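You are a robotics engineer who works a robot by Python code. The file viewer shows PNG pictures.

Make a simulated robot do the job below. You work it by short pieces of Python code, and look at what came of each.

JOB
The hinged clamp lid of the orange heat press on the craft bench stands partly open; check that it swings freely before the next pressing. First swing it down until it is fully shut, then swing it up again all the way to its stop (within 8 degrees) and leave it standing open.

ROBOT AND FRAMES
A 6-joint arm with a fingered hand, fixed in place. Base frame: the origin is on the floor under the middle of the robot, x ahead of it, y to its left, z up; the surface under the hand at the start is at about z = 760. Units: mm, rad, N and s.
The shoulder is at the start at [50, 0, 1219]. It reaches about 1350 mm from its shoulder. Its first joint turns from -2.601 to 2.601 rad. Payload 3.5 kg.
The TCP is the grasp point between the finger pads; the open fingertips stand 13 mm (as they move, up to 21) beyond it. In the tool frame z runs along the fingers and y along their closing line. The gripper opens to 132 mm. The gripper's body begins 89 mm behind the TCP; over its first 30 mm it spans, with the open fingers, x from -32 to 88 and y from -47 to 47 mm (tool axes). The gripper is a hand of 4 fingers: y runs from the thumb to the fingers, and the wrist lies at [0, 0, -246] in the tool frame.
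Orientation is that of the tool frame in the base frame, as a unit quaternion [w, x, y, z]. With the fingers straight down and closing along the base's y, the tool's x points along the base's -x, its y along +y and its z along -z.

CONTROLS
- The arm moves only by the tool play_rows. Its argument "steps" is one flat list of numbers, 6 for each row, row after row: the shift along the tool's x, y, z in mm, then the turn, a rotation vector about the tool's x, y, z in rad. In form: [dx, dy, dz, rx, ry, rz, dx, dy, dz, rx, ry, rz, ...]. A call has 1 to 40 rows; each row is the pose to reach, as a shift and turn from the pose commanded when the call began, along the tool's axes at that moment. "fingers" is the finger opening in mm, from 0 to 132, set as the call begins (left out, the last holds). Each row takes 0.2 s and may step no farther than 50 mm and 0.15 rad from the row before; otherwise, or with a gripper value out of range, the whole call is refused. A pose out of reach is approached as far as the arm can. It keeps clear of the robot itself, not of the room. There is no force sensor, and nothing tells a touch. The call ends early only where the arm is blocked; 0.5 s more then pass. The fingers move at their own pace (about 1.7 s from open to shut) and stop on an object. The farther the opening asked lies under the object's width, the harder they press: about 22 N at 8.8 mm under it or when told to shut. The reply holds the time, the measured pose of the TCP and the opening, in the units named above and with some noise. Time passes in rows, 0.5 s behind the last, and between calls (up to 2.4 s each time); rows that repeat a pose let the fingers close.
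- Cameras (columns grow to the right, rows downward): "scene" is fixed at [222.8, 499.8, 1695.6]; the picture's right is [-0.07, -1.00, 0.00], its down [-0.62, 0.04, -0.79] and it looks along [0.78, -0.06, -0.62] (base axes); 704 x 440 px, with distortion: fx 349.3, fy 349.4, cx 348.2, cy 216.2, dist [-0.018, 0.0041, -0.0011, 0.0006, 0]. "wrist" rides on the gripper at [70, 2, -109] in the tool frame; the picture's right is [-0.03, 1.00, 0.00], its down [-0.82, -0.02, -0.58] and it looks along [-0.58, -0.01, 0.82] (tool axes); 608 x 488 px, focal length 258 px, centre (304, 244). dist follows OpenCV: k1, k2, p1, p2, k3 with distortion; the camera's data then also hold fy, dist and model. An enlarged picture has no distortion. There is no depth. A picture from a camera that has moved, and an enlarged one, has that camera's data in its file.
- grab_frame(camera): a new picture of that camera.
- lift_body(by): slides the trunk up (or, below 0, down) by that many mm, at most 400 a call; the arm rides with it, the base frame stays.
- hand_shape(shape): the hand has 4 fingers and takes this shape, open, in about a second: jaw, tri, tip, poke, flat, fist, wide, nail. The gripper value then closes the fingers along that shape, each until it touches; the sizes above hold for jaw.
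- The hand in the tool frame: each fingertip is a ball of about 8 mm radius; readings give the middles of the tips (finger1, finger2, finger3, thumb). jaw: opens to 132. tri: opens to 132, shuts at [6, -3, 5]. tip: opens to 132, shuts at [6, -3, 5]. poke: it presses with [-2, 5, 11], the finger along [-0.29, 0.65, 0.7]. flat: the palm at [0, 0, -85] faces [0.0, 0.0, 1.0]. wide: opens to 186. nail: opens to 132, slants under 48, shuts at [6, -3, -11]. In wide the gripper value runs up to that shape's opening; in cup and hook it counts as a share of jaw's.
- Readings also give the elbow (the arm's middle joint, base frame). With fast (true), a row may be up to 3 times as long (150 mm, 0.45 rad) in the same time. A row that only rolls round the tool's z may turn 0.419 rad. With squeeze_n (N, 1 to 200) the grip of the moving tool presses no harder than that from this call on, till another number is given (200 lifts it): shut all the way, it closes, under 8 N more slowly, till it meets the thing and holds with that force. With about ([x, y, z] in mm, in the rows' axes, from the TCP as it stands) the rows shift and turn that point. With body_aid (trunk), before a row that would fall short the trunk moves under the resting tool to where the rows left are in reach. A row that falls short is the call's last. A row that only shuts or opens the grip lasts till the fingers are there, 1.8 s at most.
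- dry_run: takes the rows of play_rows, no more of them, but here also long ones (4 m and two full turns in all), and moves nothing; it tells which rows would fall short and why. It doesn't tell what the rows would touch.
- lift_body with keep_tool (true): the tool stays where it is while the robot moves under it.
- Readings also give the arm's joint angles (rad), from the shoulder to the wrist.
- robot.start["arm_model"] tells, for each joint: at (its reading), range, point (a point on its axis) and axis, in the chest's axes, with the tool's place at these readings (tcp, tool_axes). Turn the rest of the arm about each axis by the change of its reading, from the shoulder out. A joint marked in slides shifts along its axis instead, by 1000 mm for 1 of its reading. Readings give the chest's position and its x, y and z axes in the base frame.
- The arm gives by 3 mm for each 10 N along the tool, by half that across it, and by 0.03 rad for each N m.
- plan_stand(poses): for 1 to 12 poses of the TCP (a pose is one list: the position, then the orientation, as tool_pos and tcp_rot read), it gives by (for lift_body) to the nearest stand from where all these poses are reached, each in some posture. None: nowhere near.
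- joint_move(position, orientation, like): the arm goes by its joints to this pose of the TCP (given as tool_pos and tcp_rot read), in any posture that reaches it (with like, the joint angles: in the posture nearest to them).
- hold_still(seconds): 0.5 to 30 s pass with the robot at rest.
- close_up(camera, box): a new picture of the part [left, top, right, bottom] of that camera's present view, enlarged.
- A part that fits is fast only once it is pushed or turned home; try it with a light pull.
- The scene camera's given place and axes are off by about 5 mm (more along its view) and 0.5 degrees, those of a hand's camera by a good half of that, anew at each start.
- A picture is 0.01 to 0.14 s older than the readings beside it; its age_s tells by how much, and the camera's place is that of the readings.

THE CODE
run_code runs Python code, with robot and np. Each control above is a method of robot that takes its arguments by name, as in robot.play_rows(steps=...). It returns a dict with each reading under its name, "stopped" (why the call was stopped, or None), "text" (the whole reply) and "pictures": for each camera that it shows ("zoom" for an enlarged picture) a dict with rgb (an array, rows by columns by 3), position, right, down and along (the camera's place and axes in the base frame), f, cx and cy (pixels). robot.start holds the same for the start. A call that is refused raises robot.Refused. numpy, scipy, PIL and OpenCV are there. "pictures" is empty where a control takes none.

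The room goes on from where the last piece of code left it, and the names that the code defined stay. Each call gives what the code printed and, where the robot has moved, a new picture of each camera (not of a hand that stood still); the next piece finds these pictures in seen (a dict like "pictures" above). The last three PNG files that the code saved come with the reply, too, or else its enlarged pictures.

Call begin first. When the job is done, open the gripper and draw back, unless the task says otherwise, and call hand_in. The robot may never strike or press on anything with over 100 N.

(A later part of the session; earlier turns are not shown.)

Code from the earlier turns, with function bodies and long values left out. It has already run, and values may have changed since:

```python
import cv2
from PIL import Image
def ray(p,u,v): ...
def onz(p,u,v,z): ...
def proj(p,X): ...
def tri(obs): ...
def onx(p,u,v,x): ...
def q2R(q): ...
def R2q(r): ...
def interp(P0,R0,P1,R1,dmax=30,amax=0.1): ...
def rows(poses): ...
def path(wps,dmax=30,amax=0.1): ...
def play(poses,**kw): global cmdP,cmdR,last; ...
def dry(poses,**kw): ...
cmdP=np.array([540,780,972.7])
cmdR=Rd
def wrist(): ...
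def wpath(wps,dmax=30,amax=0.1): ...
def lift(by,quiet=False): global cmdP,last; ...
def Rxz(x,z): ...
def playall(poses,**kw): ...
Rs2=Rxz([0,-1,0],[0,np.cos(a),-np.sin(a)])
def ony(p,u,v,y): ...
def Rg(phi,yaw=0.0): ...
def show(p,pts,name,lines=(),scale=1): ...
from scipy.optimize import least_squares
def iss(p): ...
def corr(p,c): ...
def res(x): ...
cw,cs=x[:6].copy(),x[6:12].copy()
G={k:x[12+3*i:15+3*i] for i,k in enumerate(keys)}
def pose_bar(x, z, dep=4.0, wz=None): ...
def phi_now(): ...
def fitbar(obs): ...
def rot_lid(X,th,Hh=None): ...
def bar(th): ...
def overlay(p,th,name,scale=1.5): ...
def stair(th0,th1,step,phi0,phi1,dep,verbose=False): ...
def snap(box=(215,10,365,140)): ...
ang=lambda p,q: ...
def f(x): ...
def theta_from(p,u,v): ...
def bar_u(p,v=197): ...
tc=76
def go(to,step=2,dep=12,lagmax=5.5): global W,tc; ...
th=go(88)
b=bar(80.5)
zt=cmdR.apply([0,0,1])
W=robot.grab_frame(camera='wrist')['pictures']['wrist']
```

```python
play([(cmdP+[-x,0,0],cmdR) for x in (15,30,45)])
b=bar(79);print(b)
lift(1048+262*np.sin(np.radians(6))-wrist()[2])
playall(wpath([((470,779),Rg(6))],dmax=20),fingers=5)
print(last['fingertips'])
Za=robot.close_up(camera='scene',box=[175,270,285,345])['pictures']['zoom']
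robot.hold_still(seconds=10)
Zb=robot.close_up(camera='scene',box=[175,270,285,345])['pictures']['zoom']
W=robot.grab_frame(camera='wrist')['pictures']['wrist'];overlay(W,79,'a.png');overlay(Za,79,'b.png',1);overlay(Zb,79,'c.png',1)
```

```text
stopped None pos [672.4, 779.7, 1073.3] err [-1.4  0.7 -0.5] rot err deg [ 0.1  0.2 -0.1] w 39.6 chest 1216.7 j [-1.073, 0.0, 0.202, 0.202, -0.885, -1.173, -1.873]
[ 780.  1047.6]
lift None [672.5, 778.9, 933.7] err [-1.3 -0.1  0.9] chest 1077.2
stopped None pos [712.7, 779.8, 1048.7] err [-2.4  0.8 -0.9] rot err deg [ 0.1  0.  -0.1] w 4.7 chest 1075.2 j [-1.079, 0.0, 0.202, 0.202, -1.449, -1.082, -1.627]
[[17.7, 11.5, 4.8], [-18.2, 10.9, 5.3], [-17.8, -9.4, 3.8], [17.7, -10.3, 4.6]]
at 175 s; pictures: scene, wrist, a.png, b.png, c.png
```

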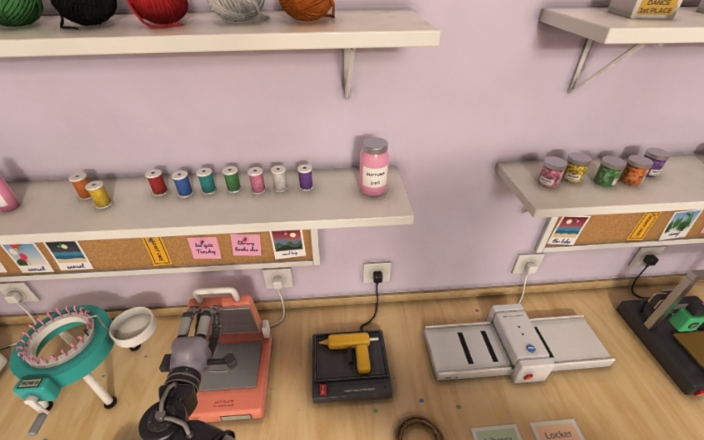

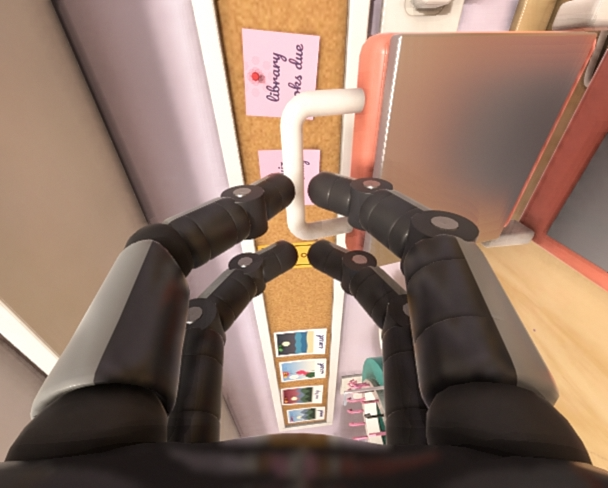

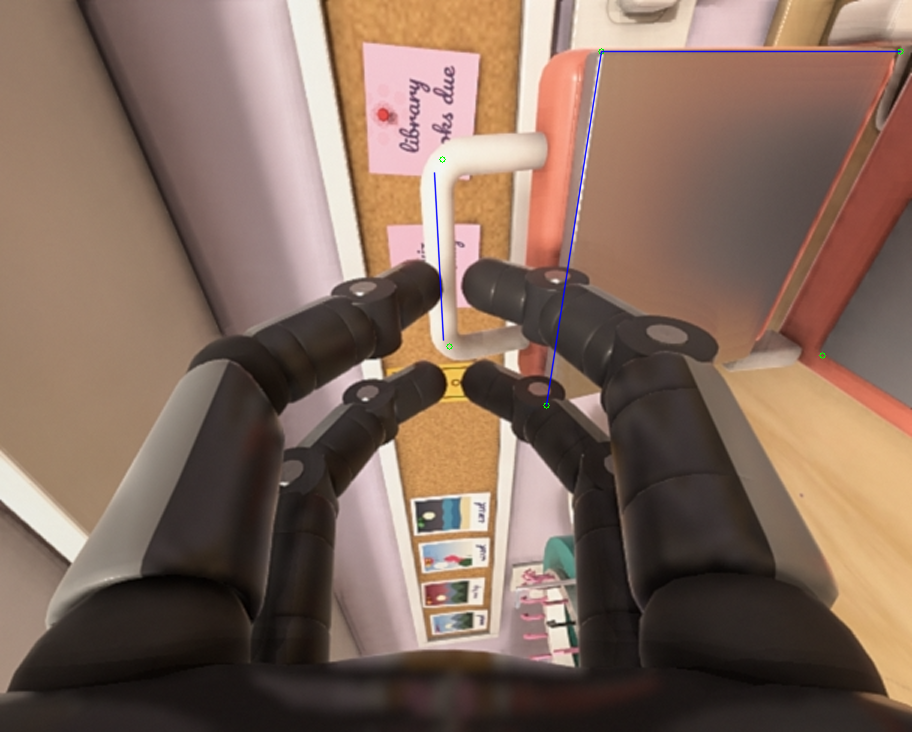

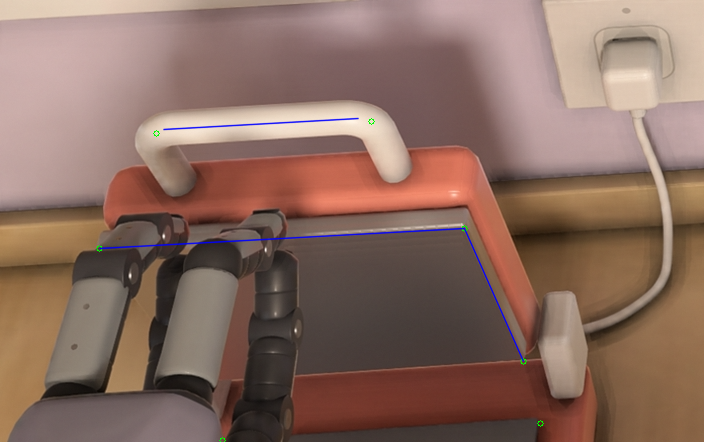

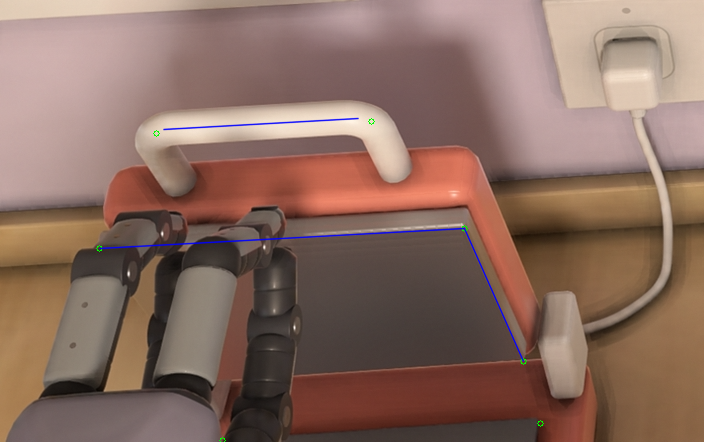

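```python
def lidshift(Z):
    a=cv2.cvtColor(Zb['rgb'],cv2.COLOR_RGB2GRAY).astype(np.float32);c=cv2.cvtColor(Z['rgb'],cv2.COLOR_RGB2GRAY).astype(np.float32)
    out=[]
    for (x0,y0,x1,y1) in [(425,135,500,240),(530,285,600,440)]:
        m=cv2.matchTemplate(c,a[y0:y1,x0:x1],cv2.TM_CCOEFF_NORMED);_,s,_,l=cv2.minMaxLoc(m);out.append((l[0]-x0,l[1]-y0,round(s,2)))
    return out
print('px per degree',proj(corr(Zb,cs),rot_lid(G['up_fr'],80))-proj(corr(Zb,cs),rot_lid(G['up_fr'],79)))
play([pose_bar(bar(79)[0]-s,bar(79)[1],-16.5) for s in (40,32,24,16,10,6)])
for t in (78,79,80,81,82):
    play([pose_bar(*bar(t),-16.5)]*2)
    Z=robot.close_up(camera='scene',box=[175,270,285,345])['pictures']['zoom']
    print('   ',t,lidshift(Z),[x[1:] for x in last['fingertips']])
    if np.linalg.norm(np.array(last['tool_pos'])-cmdP)>6: break
Image.fromarray(Z['rgb']).save('a.png');Image.fromarray(Z['rgb']).save('b.png')
```

```text
px per degree [[ 0.6 -6.5]]
stopped None pos [756.1, 778.8, 1047.8] err [-1.5 -0.2 -1.6] rot err deg [ 0.1 -0.  -0.1] w 4.8 chest 1075.2 j [-1.037, 0.0, 0.213, 0.213, -1.447, -1.04, -1.632]
stopped None pos [758.9, 780.0, 1048.1] err [-1.1  1.  -0.6] rot err deg [ 0.1 -0.2 -0.1] w 4.8 chest 1075.2 j [-1.035, 0.0, 0.213, 0.213, -1.447, -1.038, -1.632]
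    78 [(0, 0, 1.0), (0, 0, 0.98)] [[11.5, 4.8], [10.9, 5.3], [-9.4, 3.8], [-10.3, 4.6]]
stopped None pos [763.5, 779.5, 1047.8] err [-0.1  0.5 -1.6] rot err deg [ 0.1 -0.  -0.1] w 4.8 chest 1075.2 j [-1.03, 0.0, 0.215, 0.215, -1.447, -1.035, -1.634]
    79 [(0, 0, 0.99), (0, 0, 0.98)] [[11.5, 4.8], [10.9, 5.3], [-9.4, 3.8], [-10.3, 4.6]]
stopped None pos [765.5, 778.7, 1048.4] err [-1.7 -0.3 -1.5] rot err deg [ 0.1  0.  -0. ] w 4.8 chest 1075.3 j [-1.028, 0.0, 0.215, 0.215, -1.449, -1.031, -1.634]
    80 [(0, 0, 0.99), (0, 0, 0.97)] [[11.5, 4.8], [10.9, 5.3], [-9.4, 3.8], [-10.3, 4.6]]
stopped None pos [768.8, 778.5, 1048.3] err [-2.  -0.5 -2.2] rot err deg [ 0.2  0.1 -0.1] w 4.9 chest 1075.3 j [-1.025, 0.0, 0.216, 0.216, -1.449, -1.028, -1.632]
    81 [(0, -3, 0.98), (0, 0, 0.97)] [[11.5, 4.8], [10.8, 5.1], [-9.4, 3.8], [-10.3, 4.6]]
stopped None pos [770.6, 779.1, 1050.5] err [-3.8  0.1 -0.4] rot err deg [-0.   0.3 -0.1] w 4.4 chest 1075.2 j [-1.023, 0.0, 0.216, 0.216, -1.45, -1.026, -1.632]
    82 [(0, -7, 0.96), (0, 0, 0.97)] [[10.5, 6.8], [10.1, 5.1], [-9.4, 3.8], [-10.3, 4.6]]
at 180 s; pictures: scene, wrist, a.png, b.png
```

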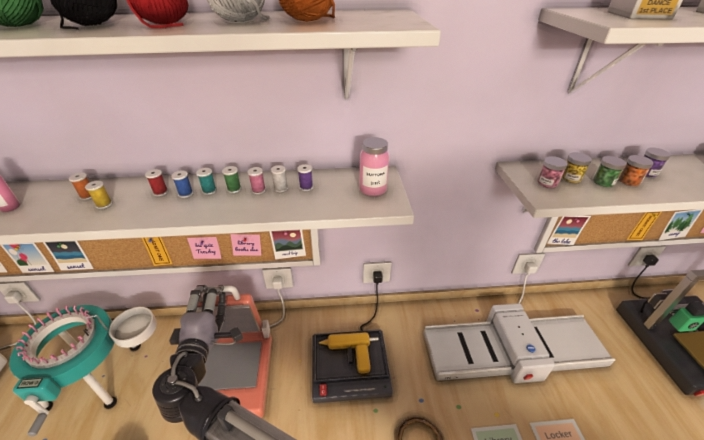

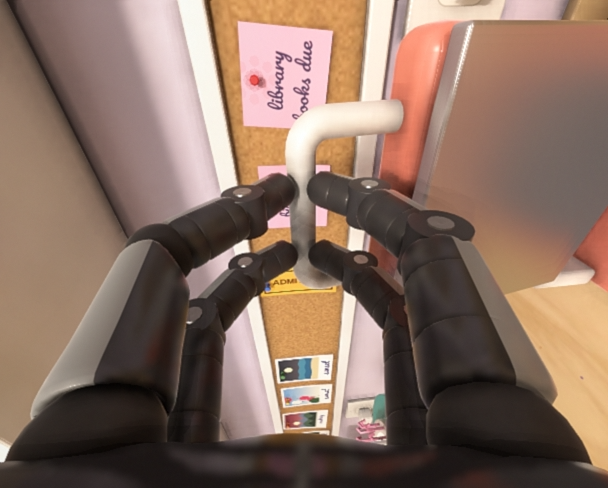

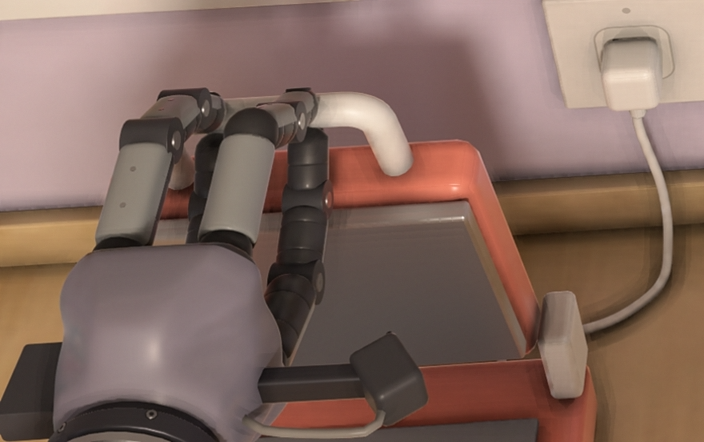

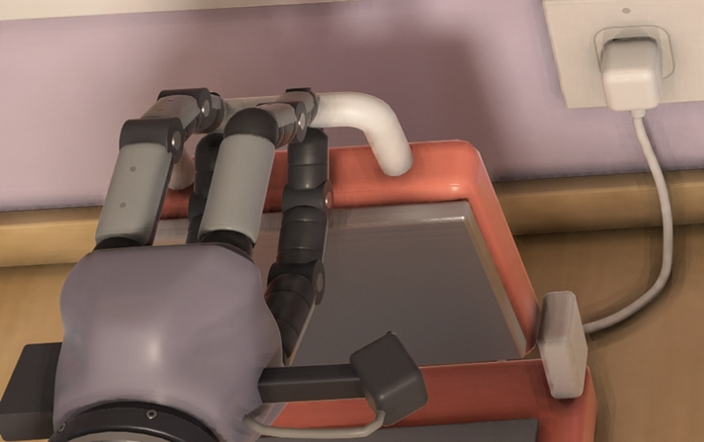

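```python
for t in (82.7,83.4,84.1):
    play([pose_bar(*bar(t),-16.5)]*2)
    Z=robot.close_up(camera='scene',box=[175,270,285,345])['pictures']['zoom']
    print('   ',t,lidshift(Z),[x[1:] for x in last['fingertips']])
    if np.linalg.norm(np.array(last['tool_pos'])-cmdP)>6.5: break
```

```text
stopped None pos [770.8, 779.6, 1050.8] err [-6.2  0.6 -0.4] rot err deg [-0.   0.3 -0.1] w 4.4 chest 1075.2 j [-1.021, 0.0, 0.216, 0.216, -1.45, -1.026, -1.632]
    82.7 [(0, -7, 0.96), (0, 0, 0.96)] [[11.4, 5.6], [11.0, 5.1], [-9.4, 3.8], [-10.3, 4.6]]
stopped None pos [774.5, 779.3, 1049.0] err [-5.1  0.3 -2.4] rot err deg [ 0.1  0.2 -0.1] w 4.3 chest 1075.3 j [-1.019, 0.0, 0.218, 0.218, -1.45, -1.023, -1.632]
    83.4 [(1, -13, 0.95), (1, -5, 0.95)] [[11.4, 5.6], [10.4, 5.6], [-12.1, 5.9], [-10.3, 4.6]]
stopped None pos [776.0, 779.9, 1049.8] err [-6.1  0.9 -1.9] rot err deg [0.1 0.3 0.1] w 5.0 chest 1075.2 j [-1.018, 0.0, 0.218, 0.218, -1.45, -1.019, -1.632]
    84.1 [(1, -15, 0.94), (1, -7, 0.95)] [[11.4, 5.6], [10.4, 5.6], [-12.1, 5.9], [-10.3, 4.6]]
at 182 s; pictures: scene, wrist, 291_zoom.png, 293_zoom.png, 295_zoom.png
```

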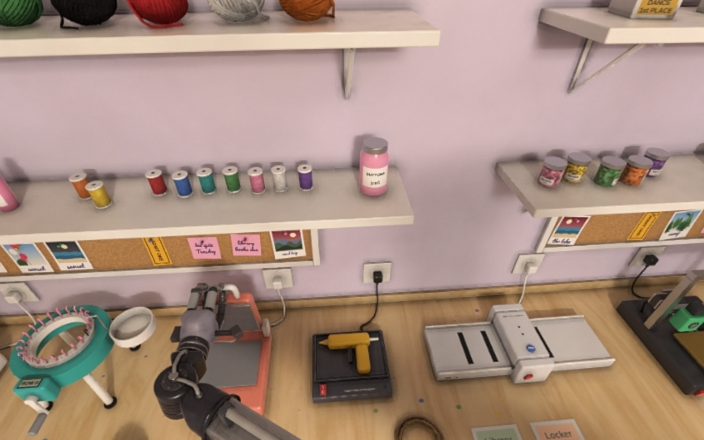

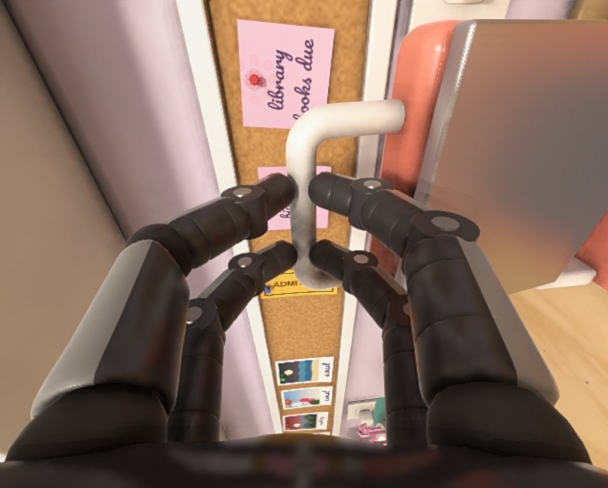

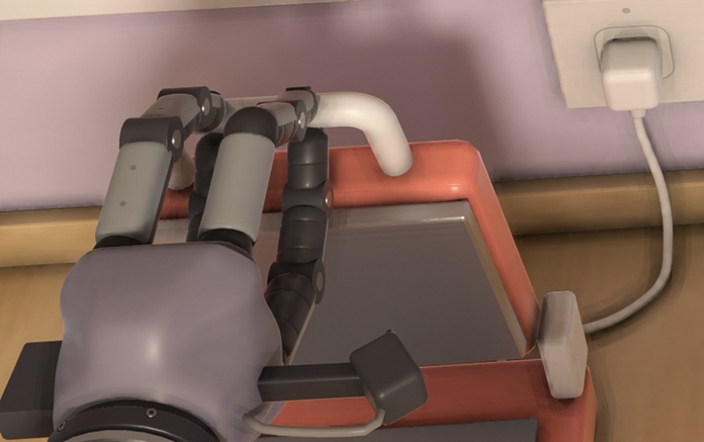

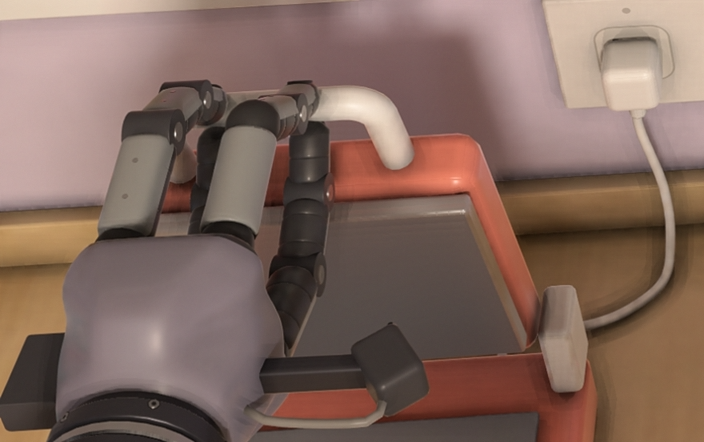

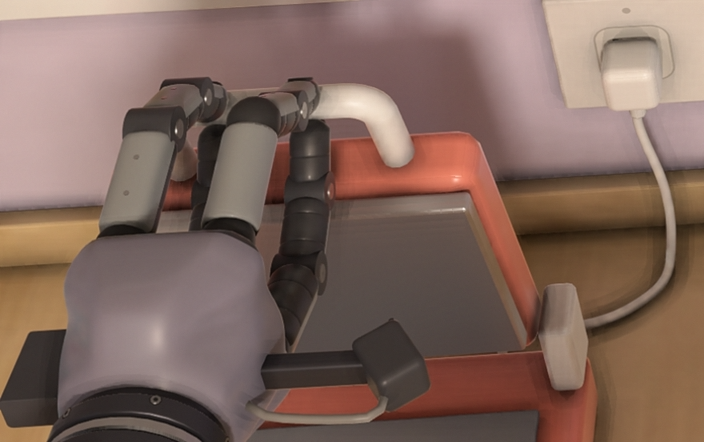

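```python
play([(cmdP+[-x,0,0],cmdR) for x in (3,6,10,16,25,40,60,85,110,135,160)])
Z=robot.close_up(camera='scene',box=[175,270,285,345])['pictures']['zoom'];print(lidshift(Z))
playall(wpath([((340,560),Rg(40)),((480,400),Rs2)],dmax=30),fingers=132) if False else None
lift(1135-wrist()[2])
ps=wpath([((340,560),Rg(40)),((480,400),Rs2),((740,400),Rs2)],dmax=35)
print(len(ps),[np.round(p[0]) for p in ps[::3]]);dry(ps[:40])
```

```text
stopped None pos [620.8, 779.4, 1050.7] err [-1.3  0.4 -1. ] rot err deg [ 0.1 -0.  -0. ] w 4.3 chest 1075.2 j [-1.175, 0.0, 0.183, 0.182, -1.466, -1.178, -1.611]
[(1, -15, 0.94), (0, -7, 0.95)]
lift None [620.6, 779.8, 1108.6] err [-1.5  0.8 -2.7] chest 1133.6
30 [array([ 617.,  757., 1097.]), array([ 595.,  691., 1053.]), array([ 565.,  626., 1013.]), array([529., 560., 977.]), array([526., 570., 946.]), array([514., 580., 935.]), array([497., 586., 943.]), array([480., 583., 970.]), array([578., 583., 970.]), array([675., 583., 970.])]
every row is in reach
fingertips at the last pose, as now bent (base frame): [[729.0, 576.0, 952.0], [729.0, 600.0, 978.0], [750.0, 600.0, 979.0], [749.0, 576.0, 952.0]]
at 186 s; pictures: scene, wrist, 298_zoom.png
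```

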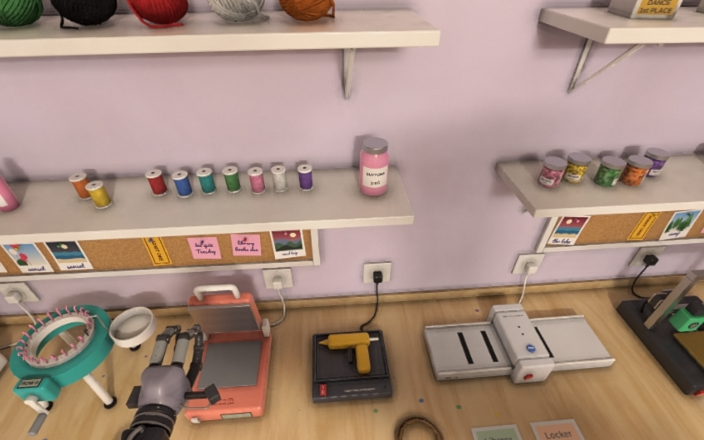

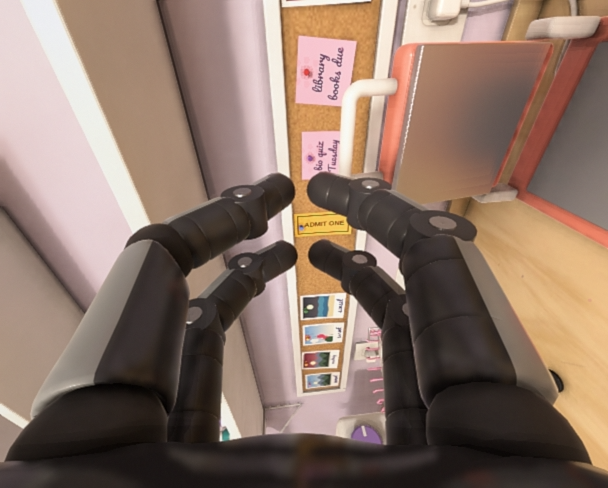

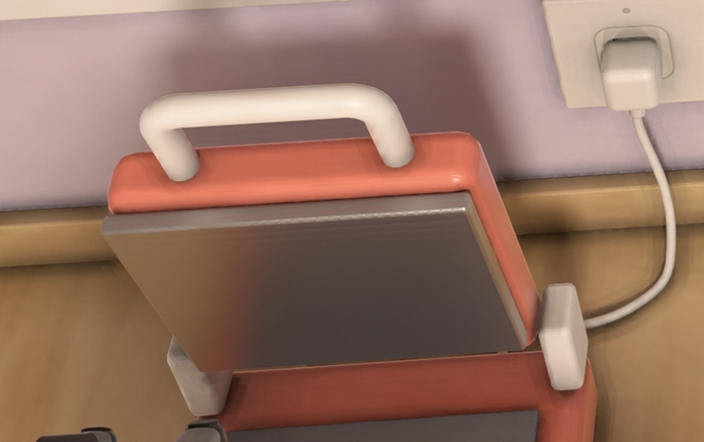

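```python
playall(ps,fingers=132);robot.hold_still(seconds=8)
Z18=robot.close_up(camera='wrist',box=[170,30,450,350])['pictures']['zoom']
Z=robot.close_up(camera='scene',box=[175,270,285,345])['pictures']['zoom'];print(lidshift(Z))
Z19=robot.close_up(camera='scene',box=[160,280,310,440])['pictures']['zoom']
Image.fromarray(Z18['rgb']).save('a.png');overlay(Z18,80.5,'b.png',1.5);Image.fromarray(Z19['rgb']).save('c.png')
```

```text
stopped None pos [739.5, 584.2, 971.1] err [-0.5  1.1  1. ] rot err deg [0.1 0.1 0.1] w 131.2 chest 1133.6 j [-0.527, 0.0, 0.159, 0.159, 0.766, -1.19, -2.77]
[(1, -15, 0.94), (0, -6, 0.91)]
at 201 s; pictures: scene, wrist, a.png, b.png, c.png
```

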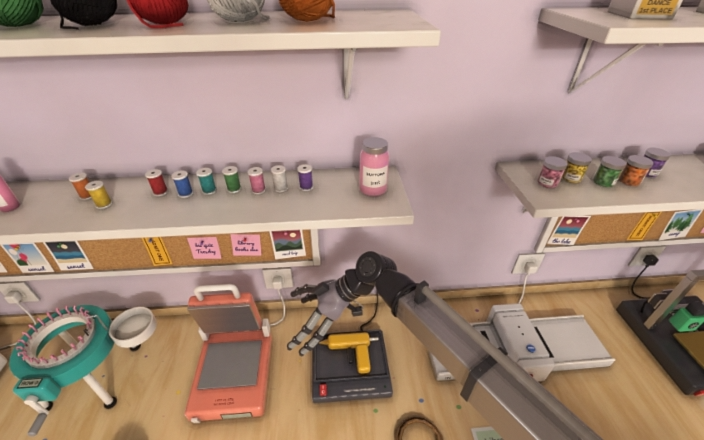

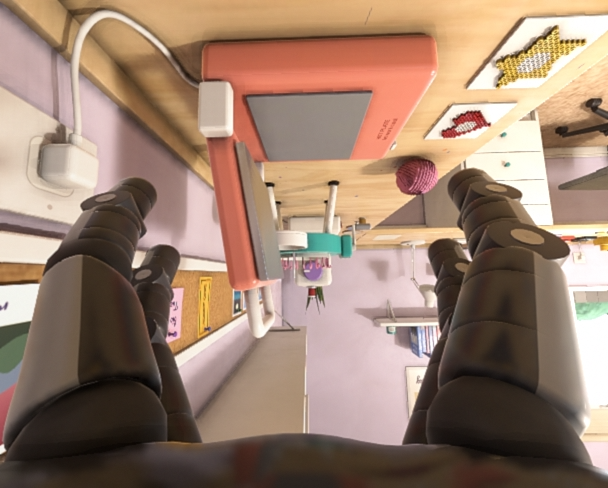

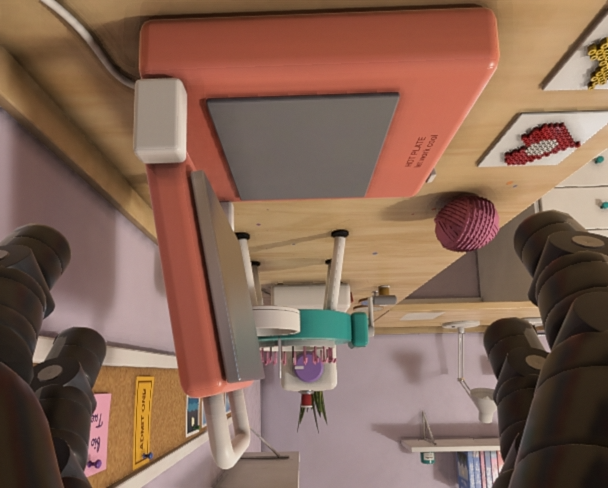

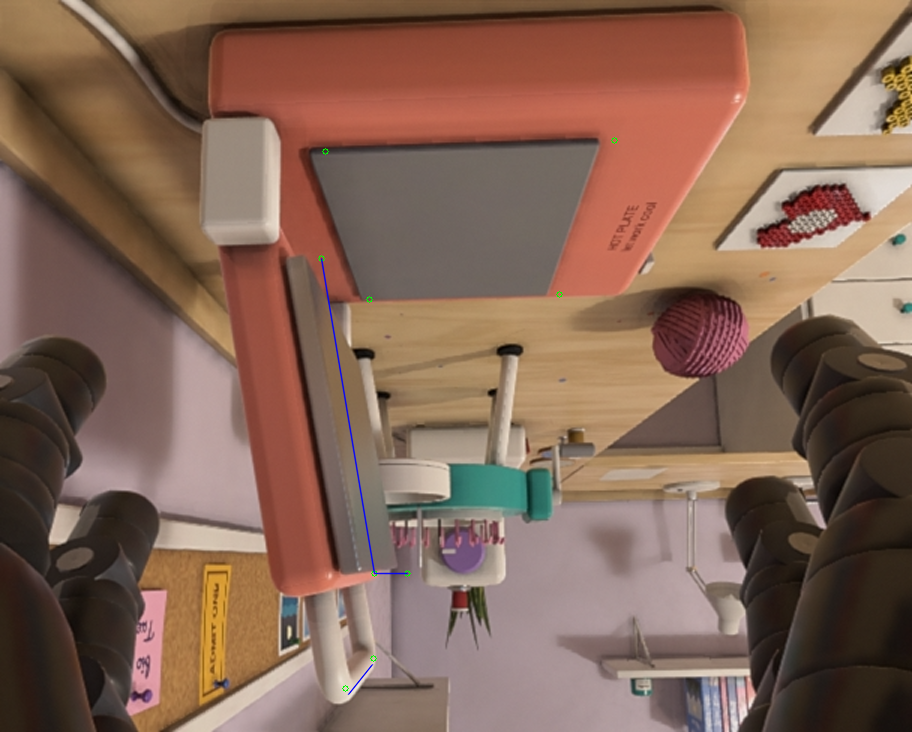

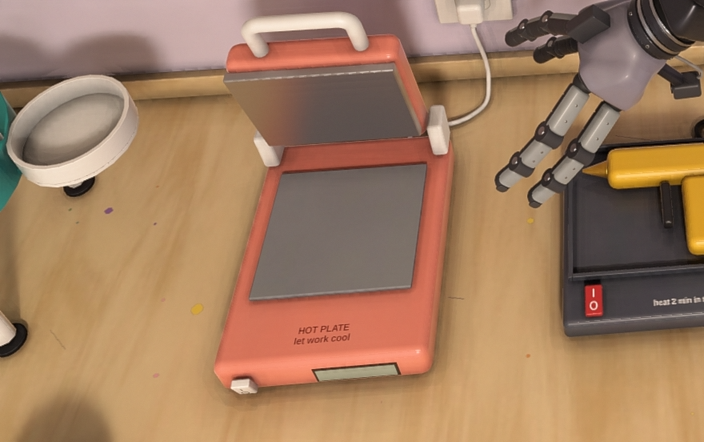

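```python
c=corr(Z18,cw)
print('lid',ang(ony(c,203,172,705),ony(c,238,381,705)),'shift',onz(c,398,94,805.6)-G['lo_fr'],onz(c,207,99,806.8)-G['lo_br'])
playall(wpath([((500,330),Rs2)],dmax=30));lift(80);robot.hold_still(seconds=3)
Z=robot.close_up(camera='scene',box=[175,270,285,345])['pictures']['zoom'];print(lidshift(Z))
```

```text
lid 80.61125406970808 shift [7.4 0.8 0. ] [ 6.  -1.6  0. ]
stopped None pos [498.0, 514.3, 969.7] err [-2.   1.2 -0.4] rot err deg [-0.  -0.  -0.2] w 131.2 chest 1133.6 j [-0.635, 0.0, 0.038, 0.038, 0.73, -1.114, -2.683]
lift None [497.4, 513.2, 1048.8] err [-2.6  0.1 -1.3] chest 1213.2
[(1, -15, 0.95), (0, -6, 0.91)]
at 208 s; pictures: scene, wrist, 311_zoom.png
```

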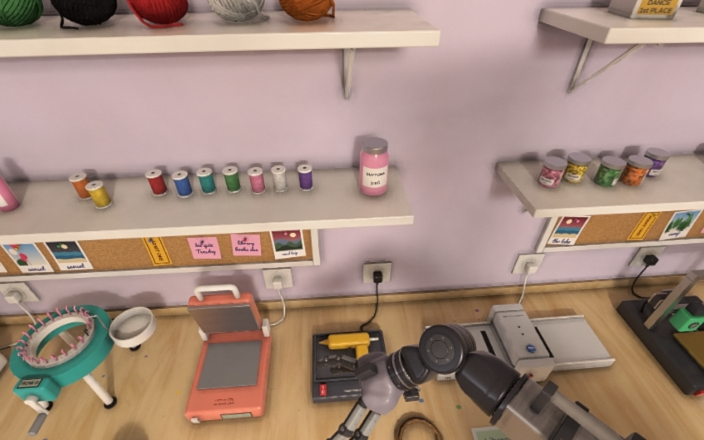

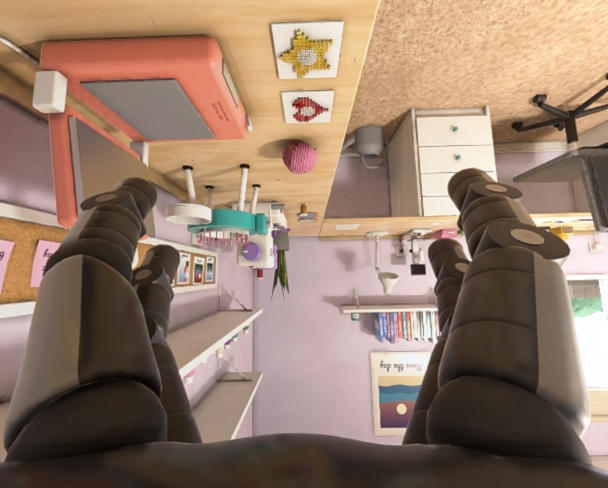

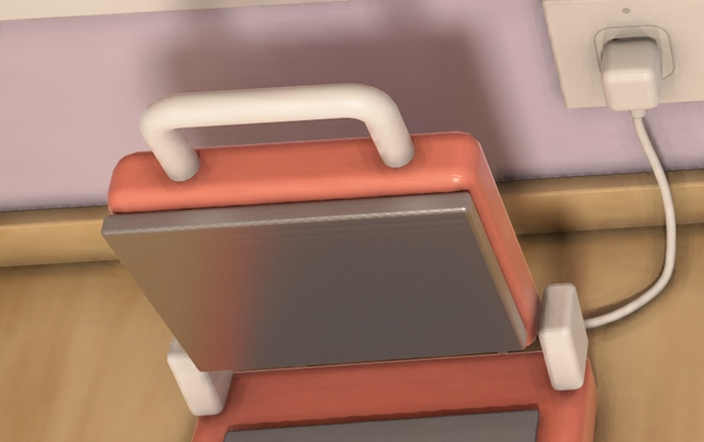

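Request:
hand_in()

```text
Handed in.
```

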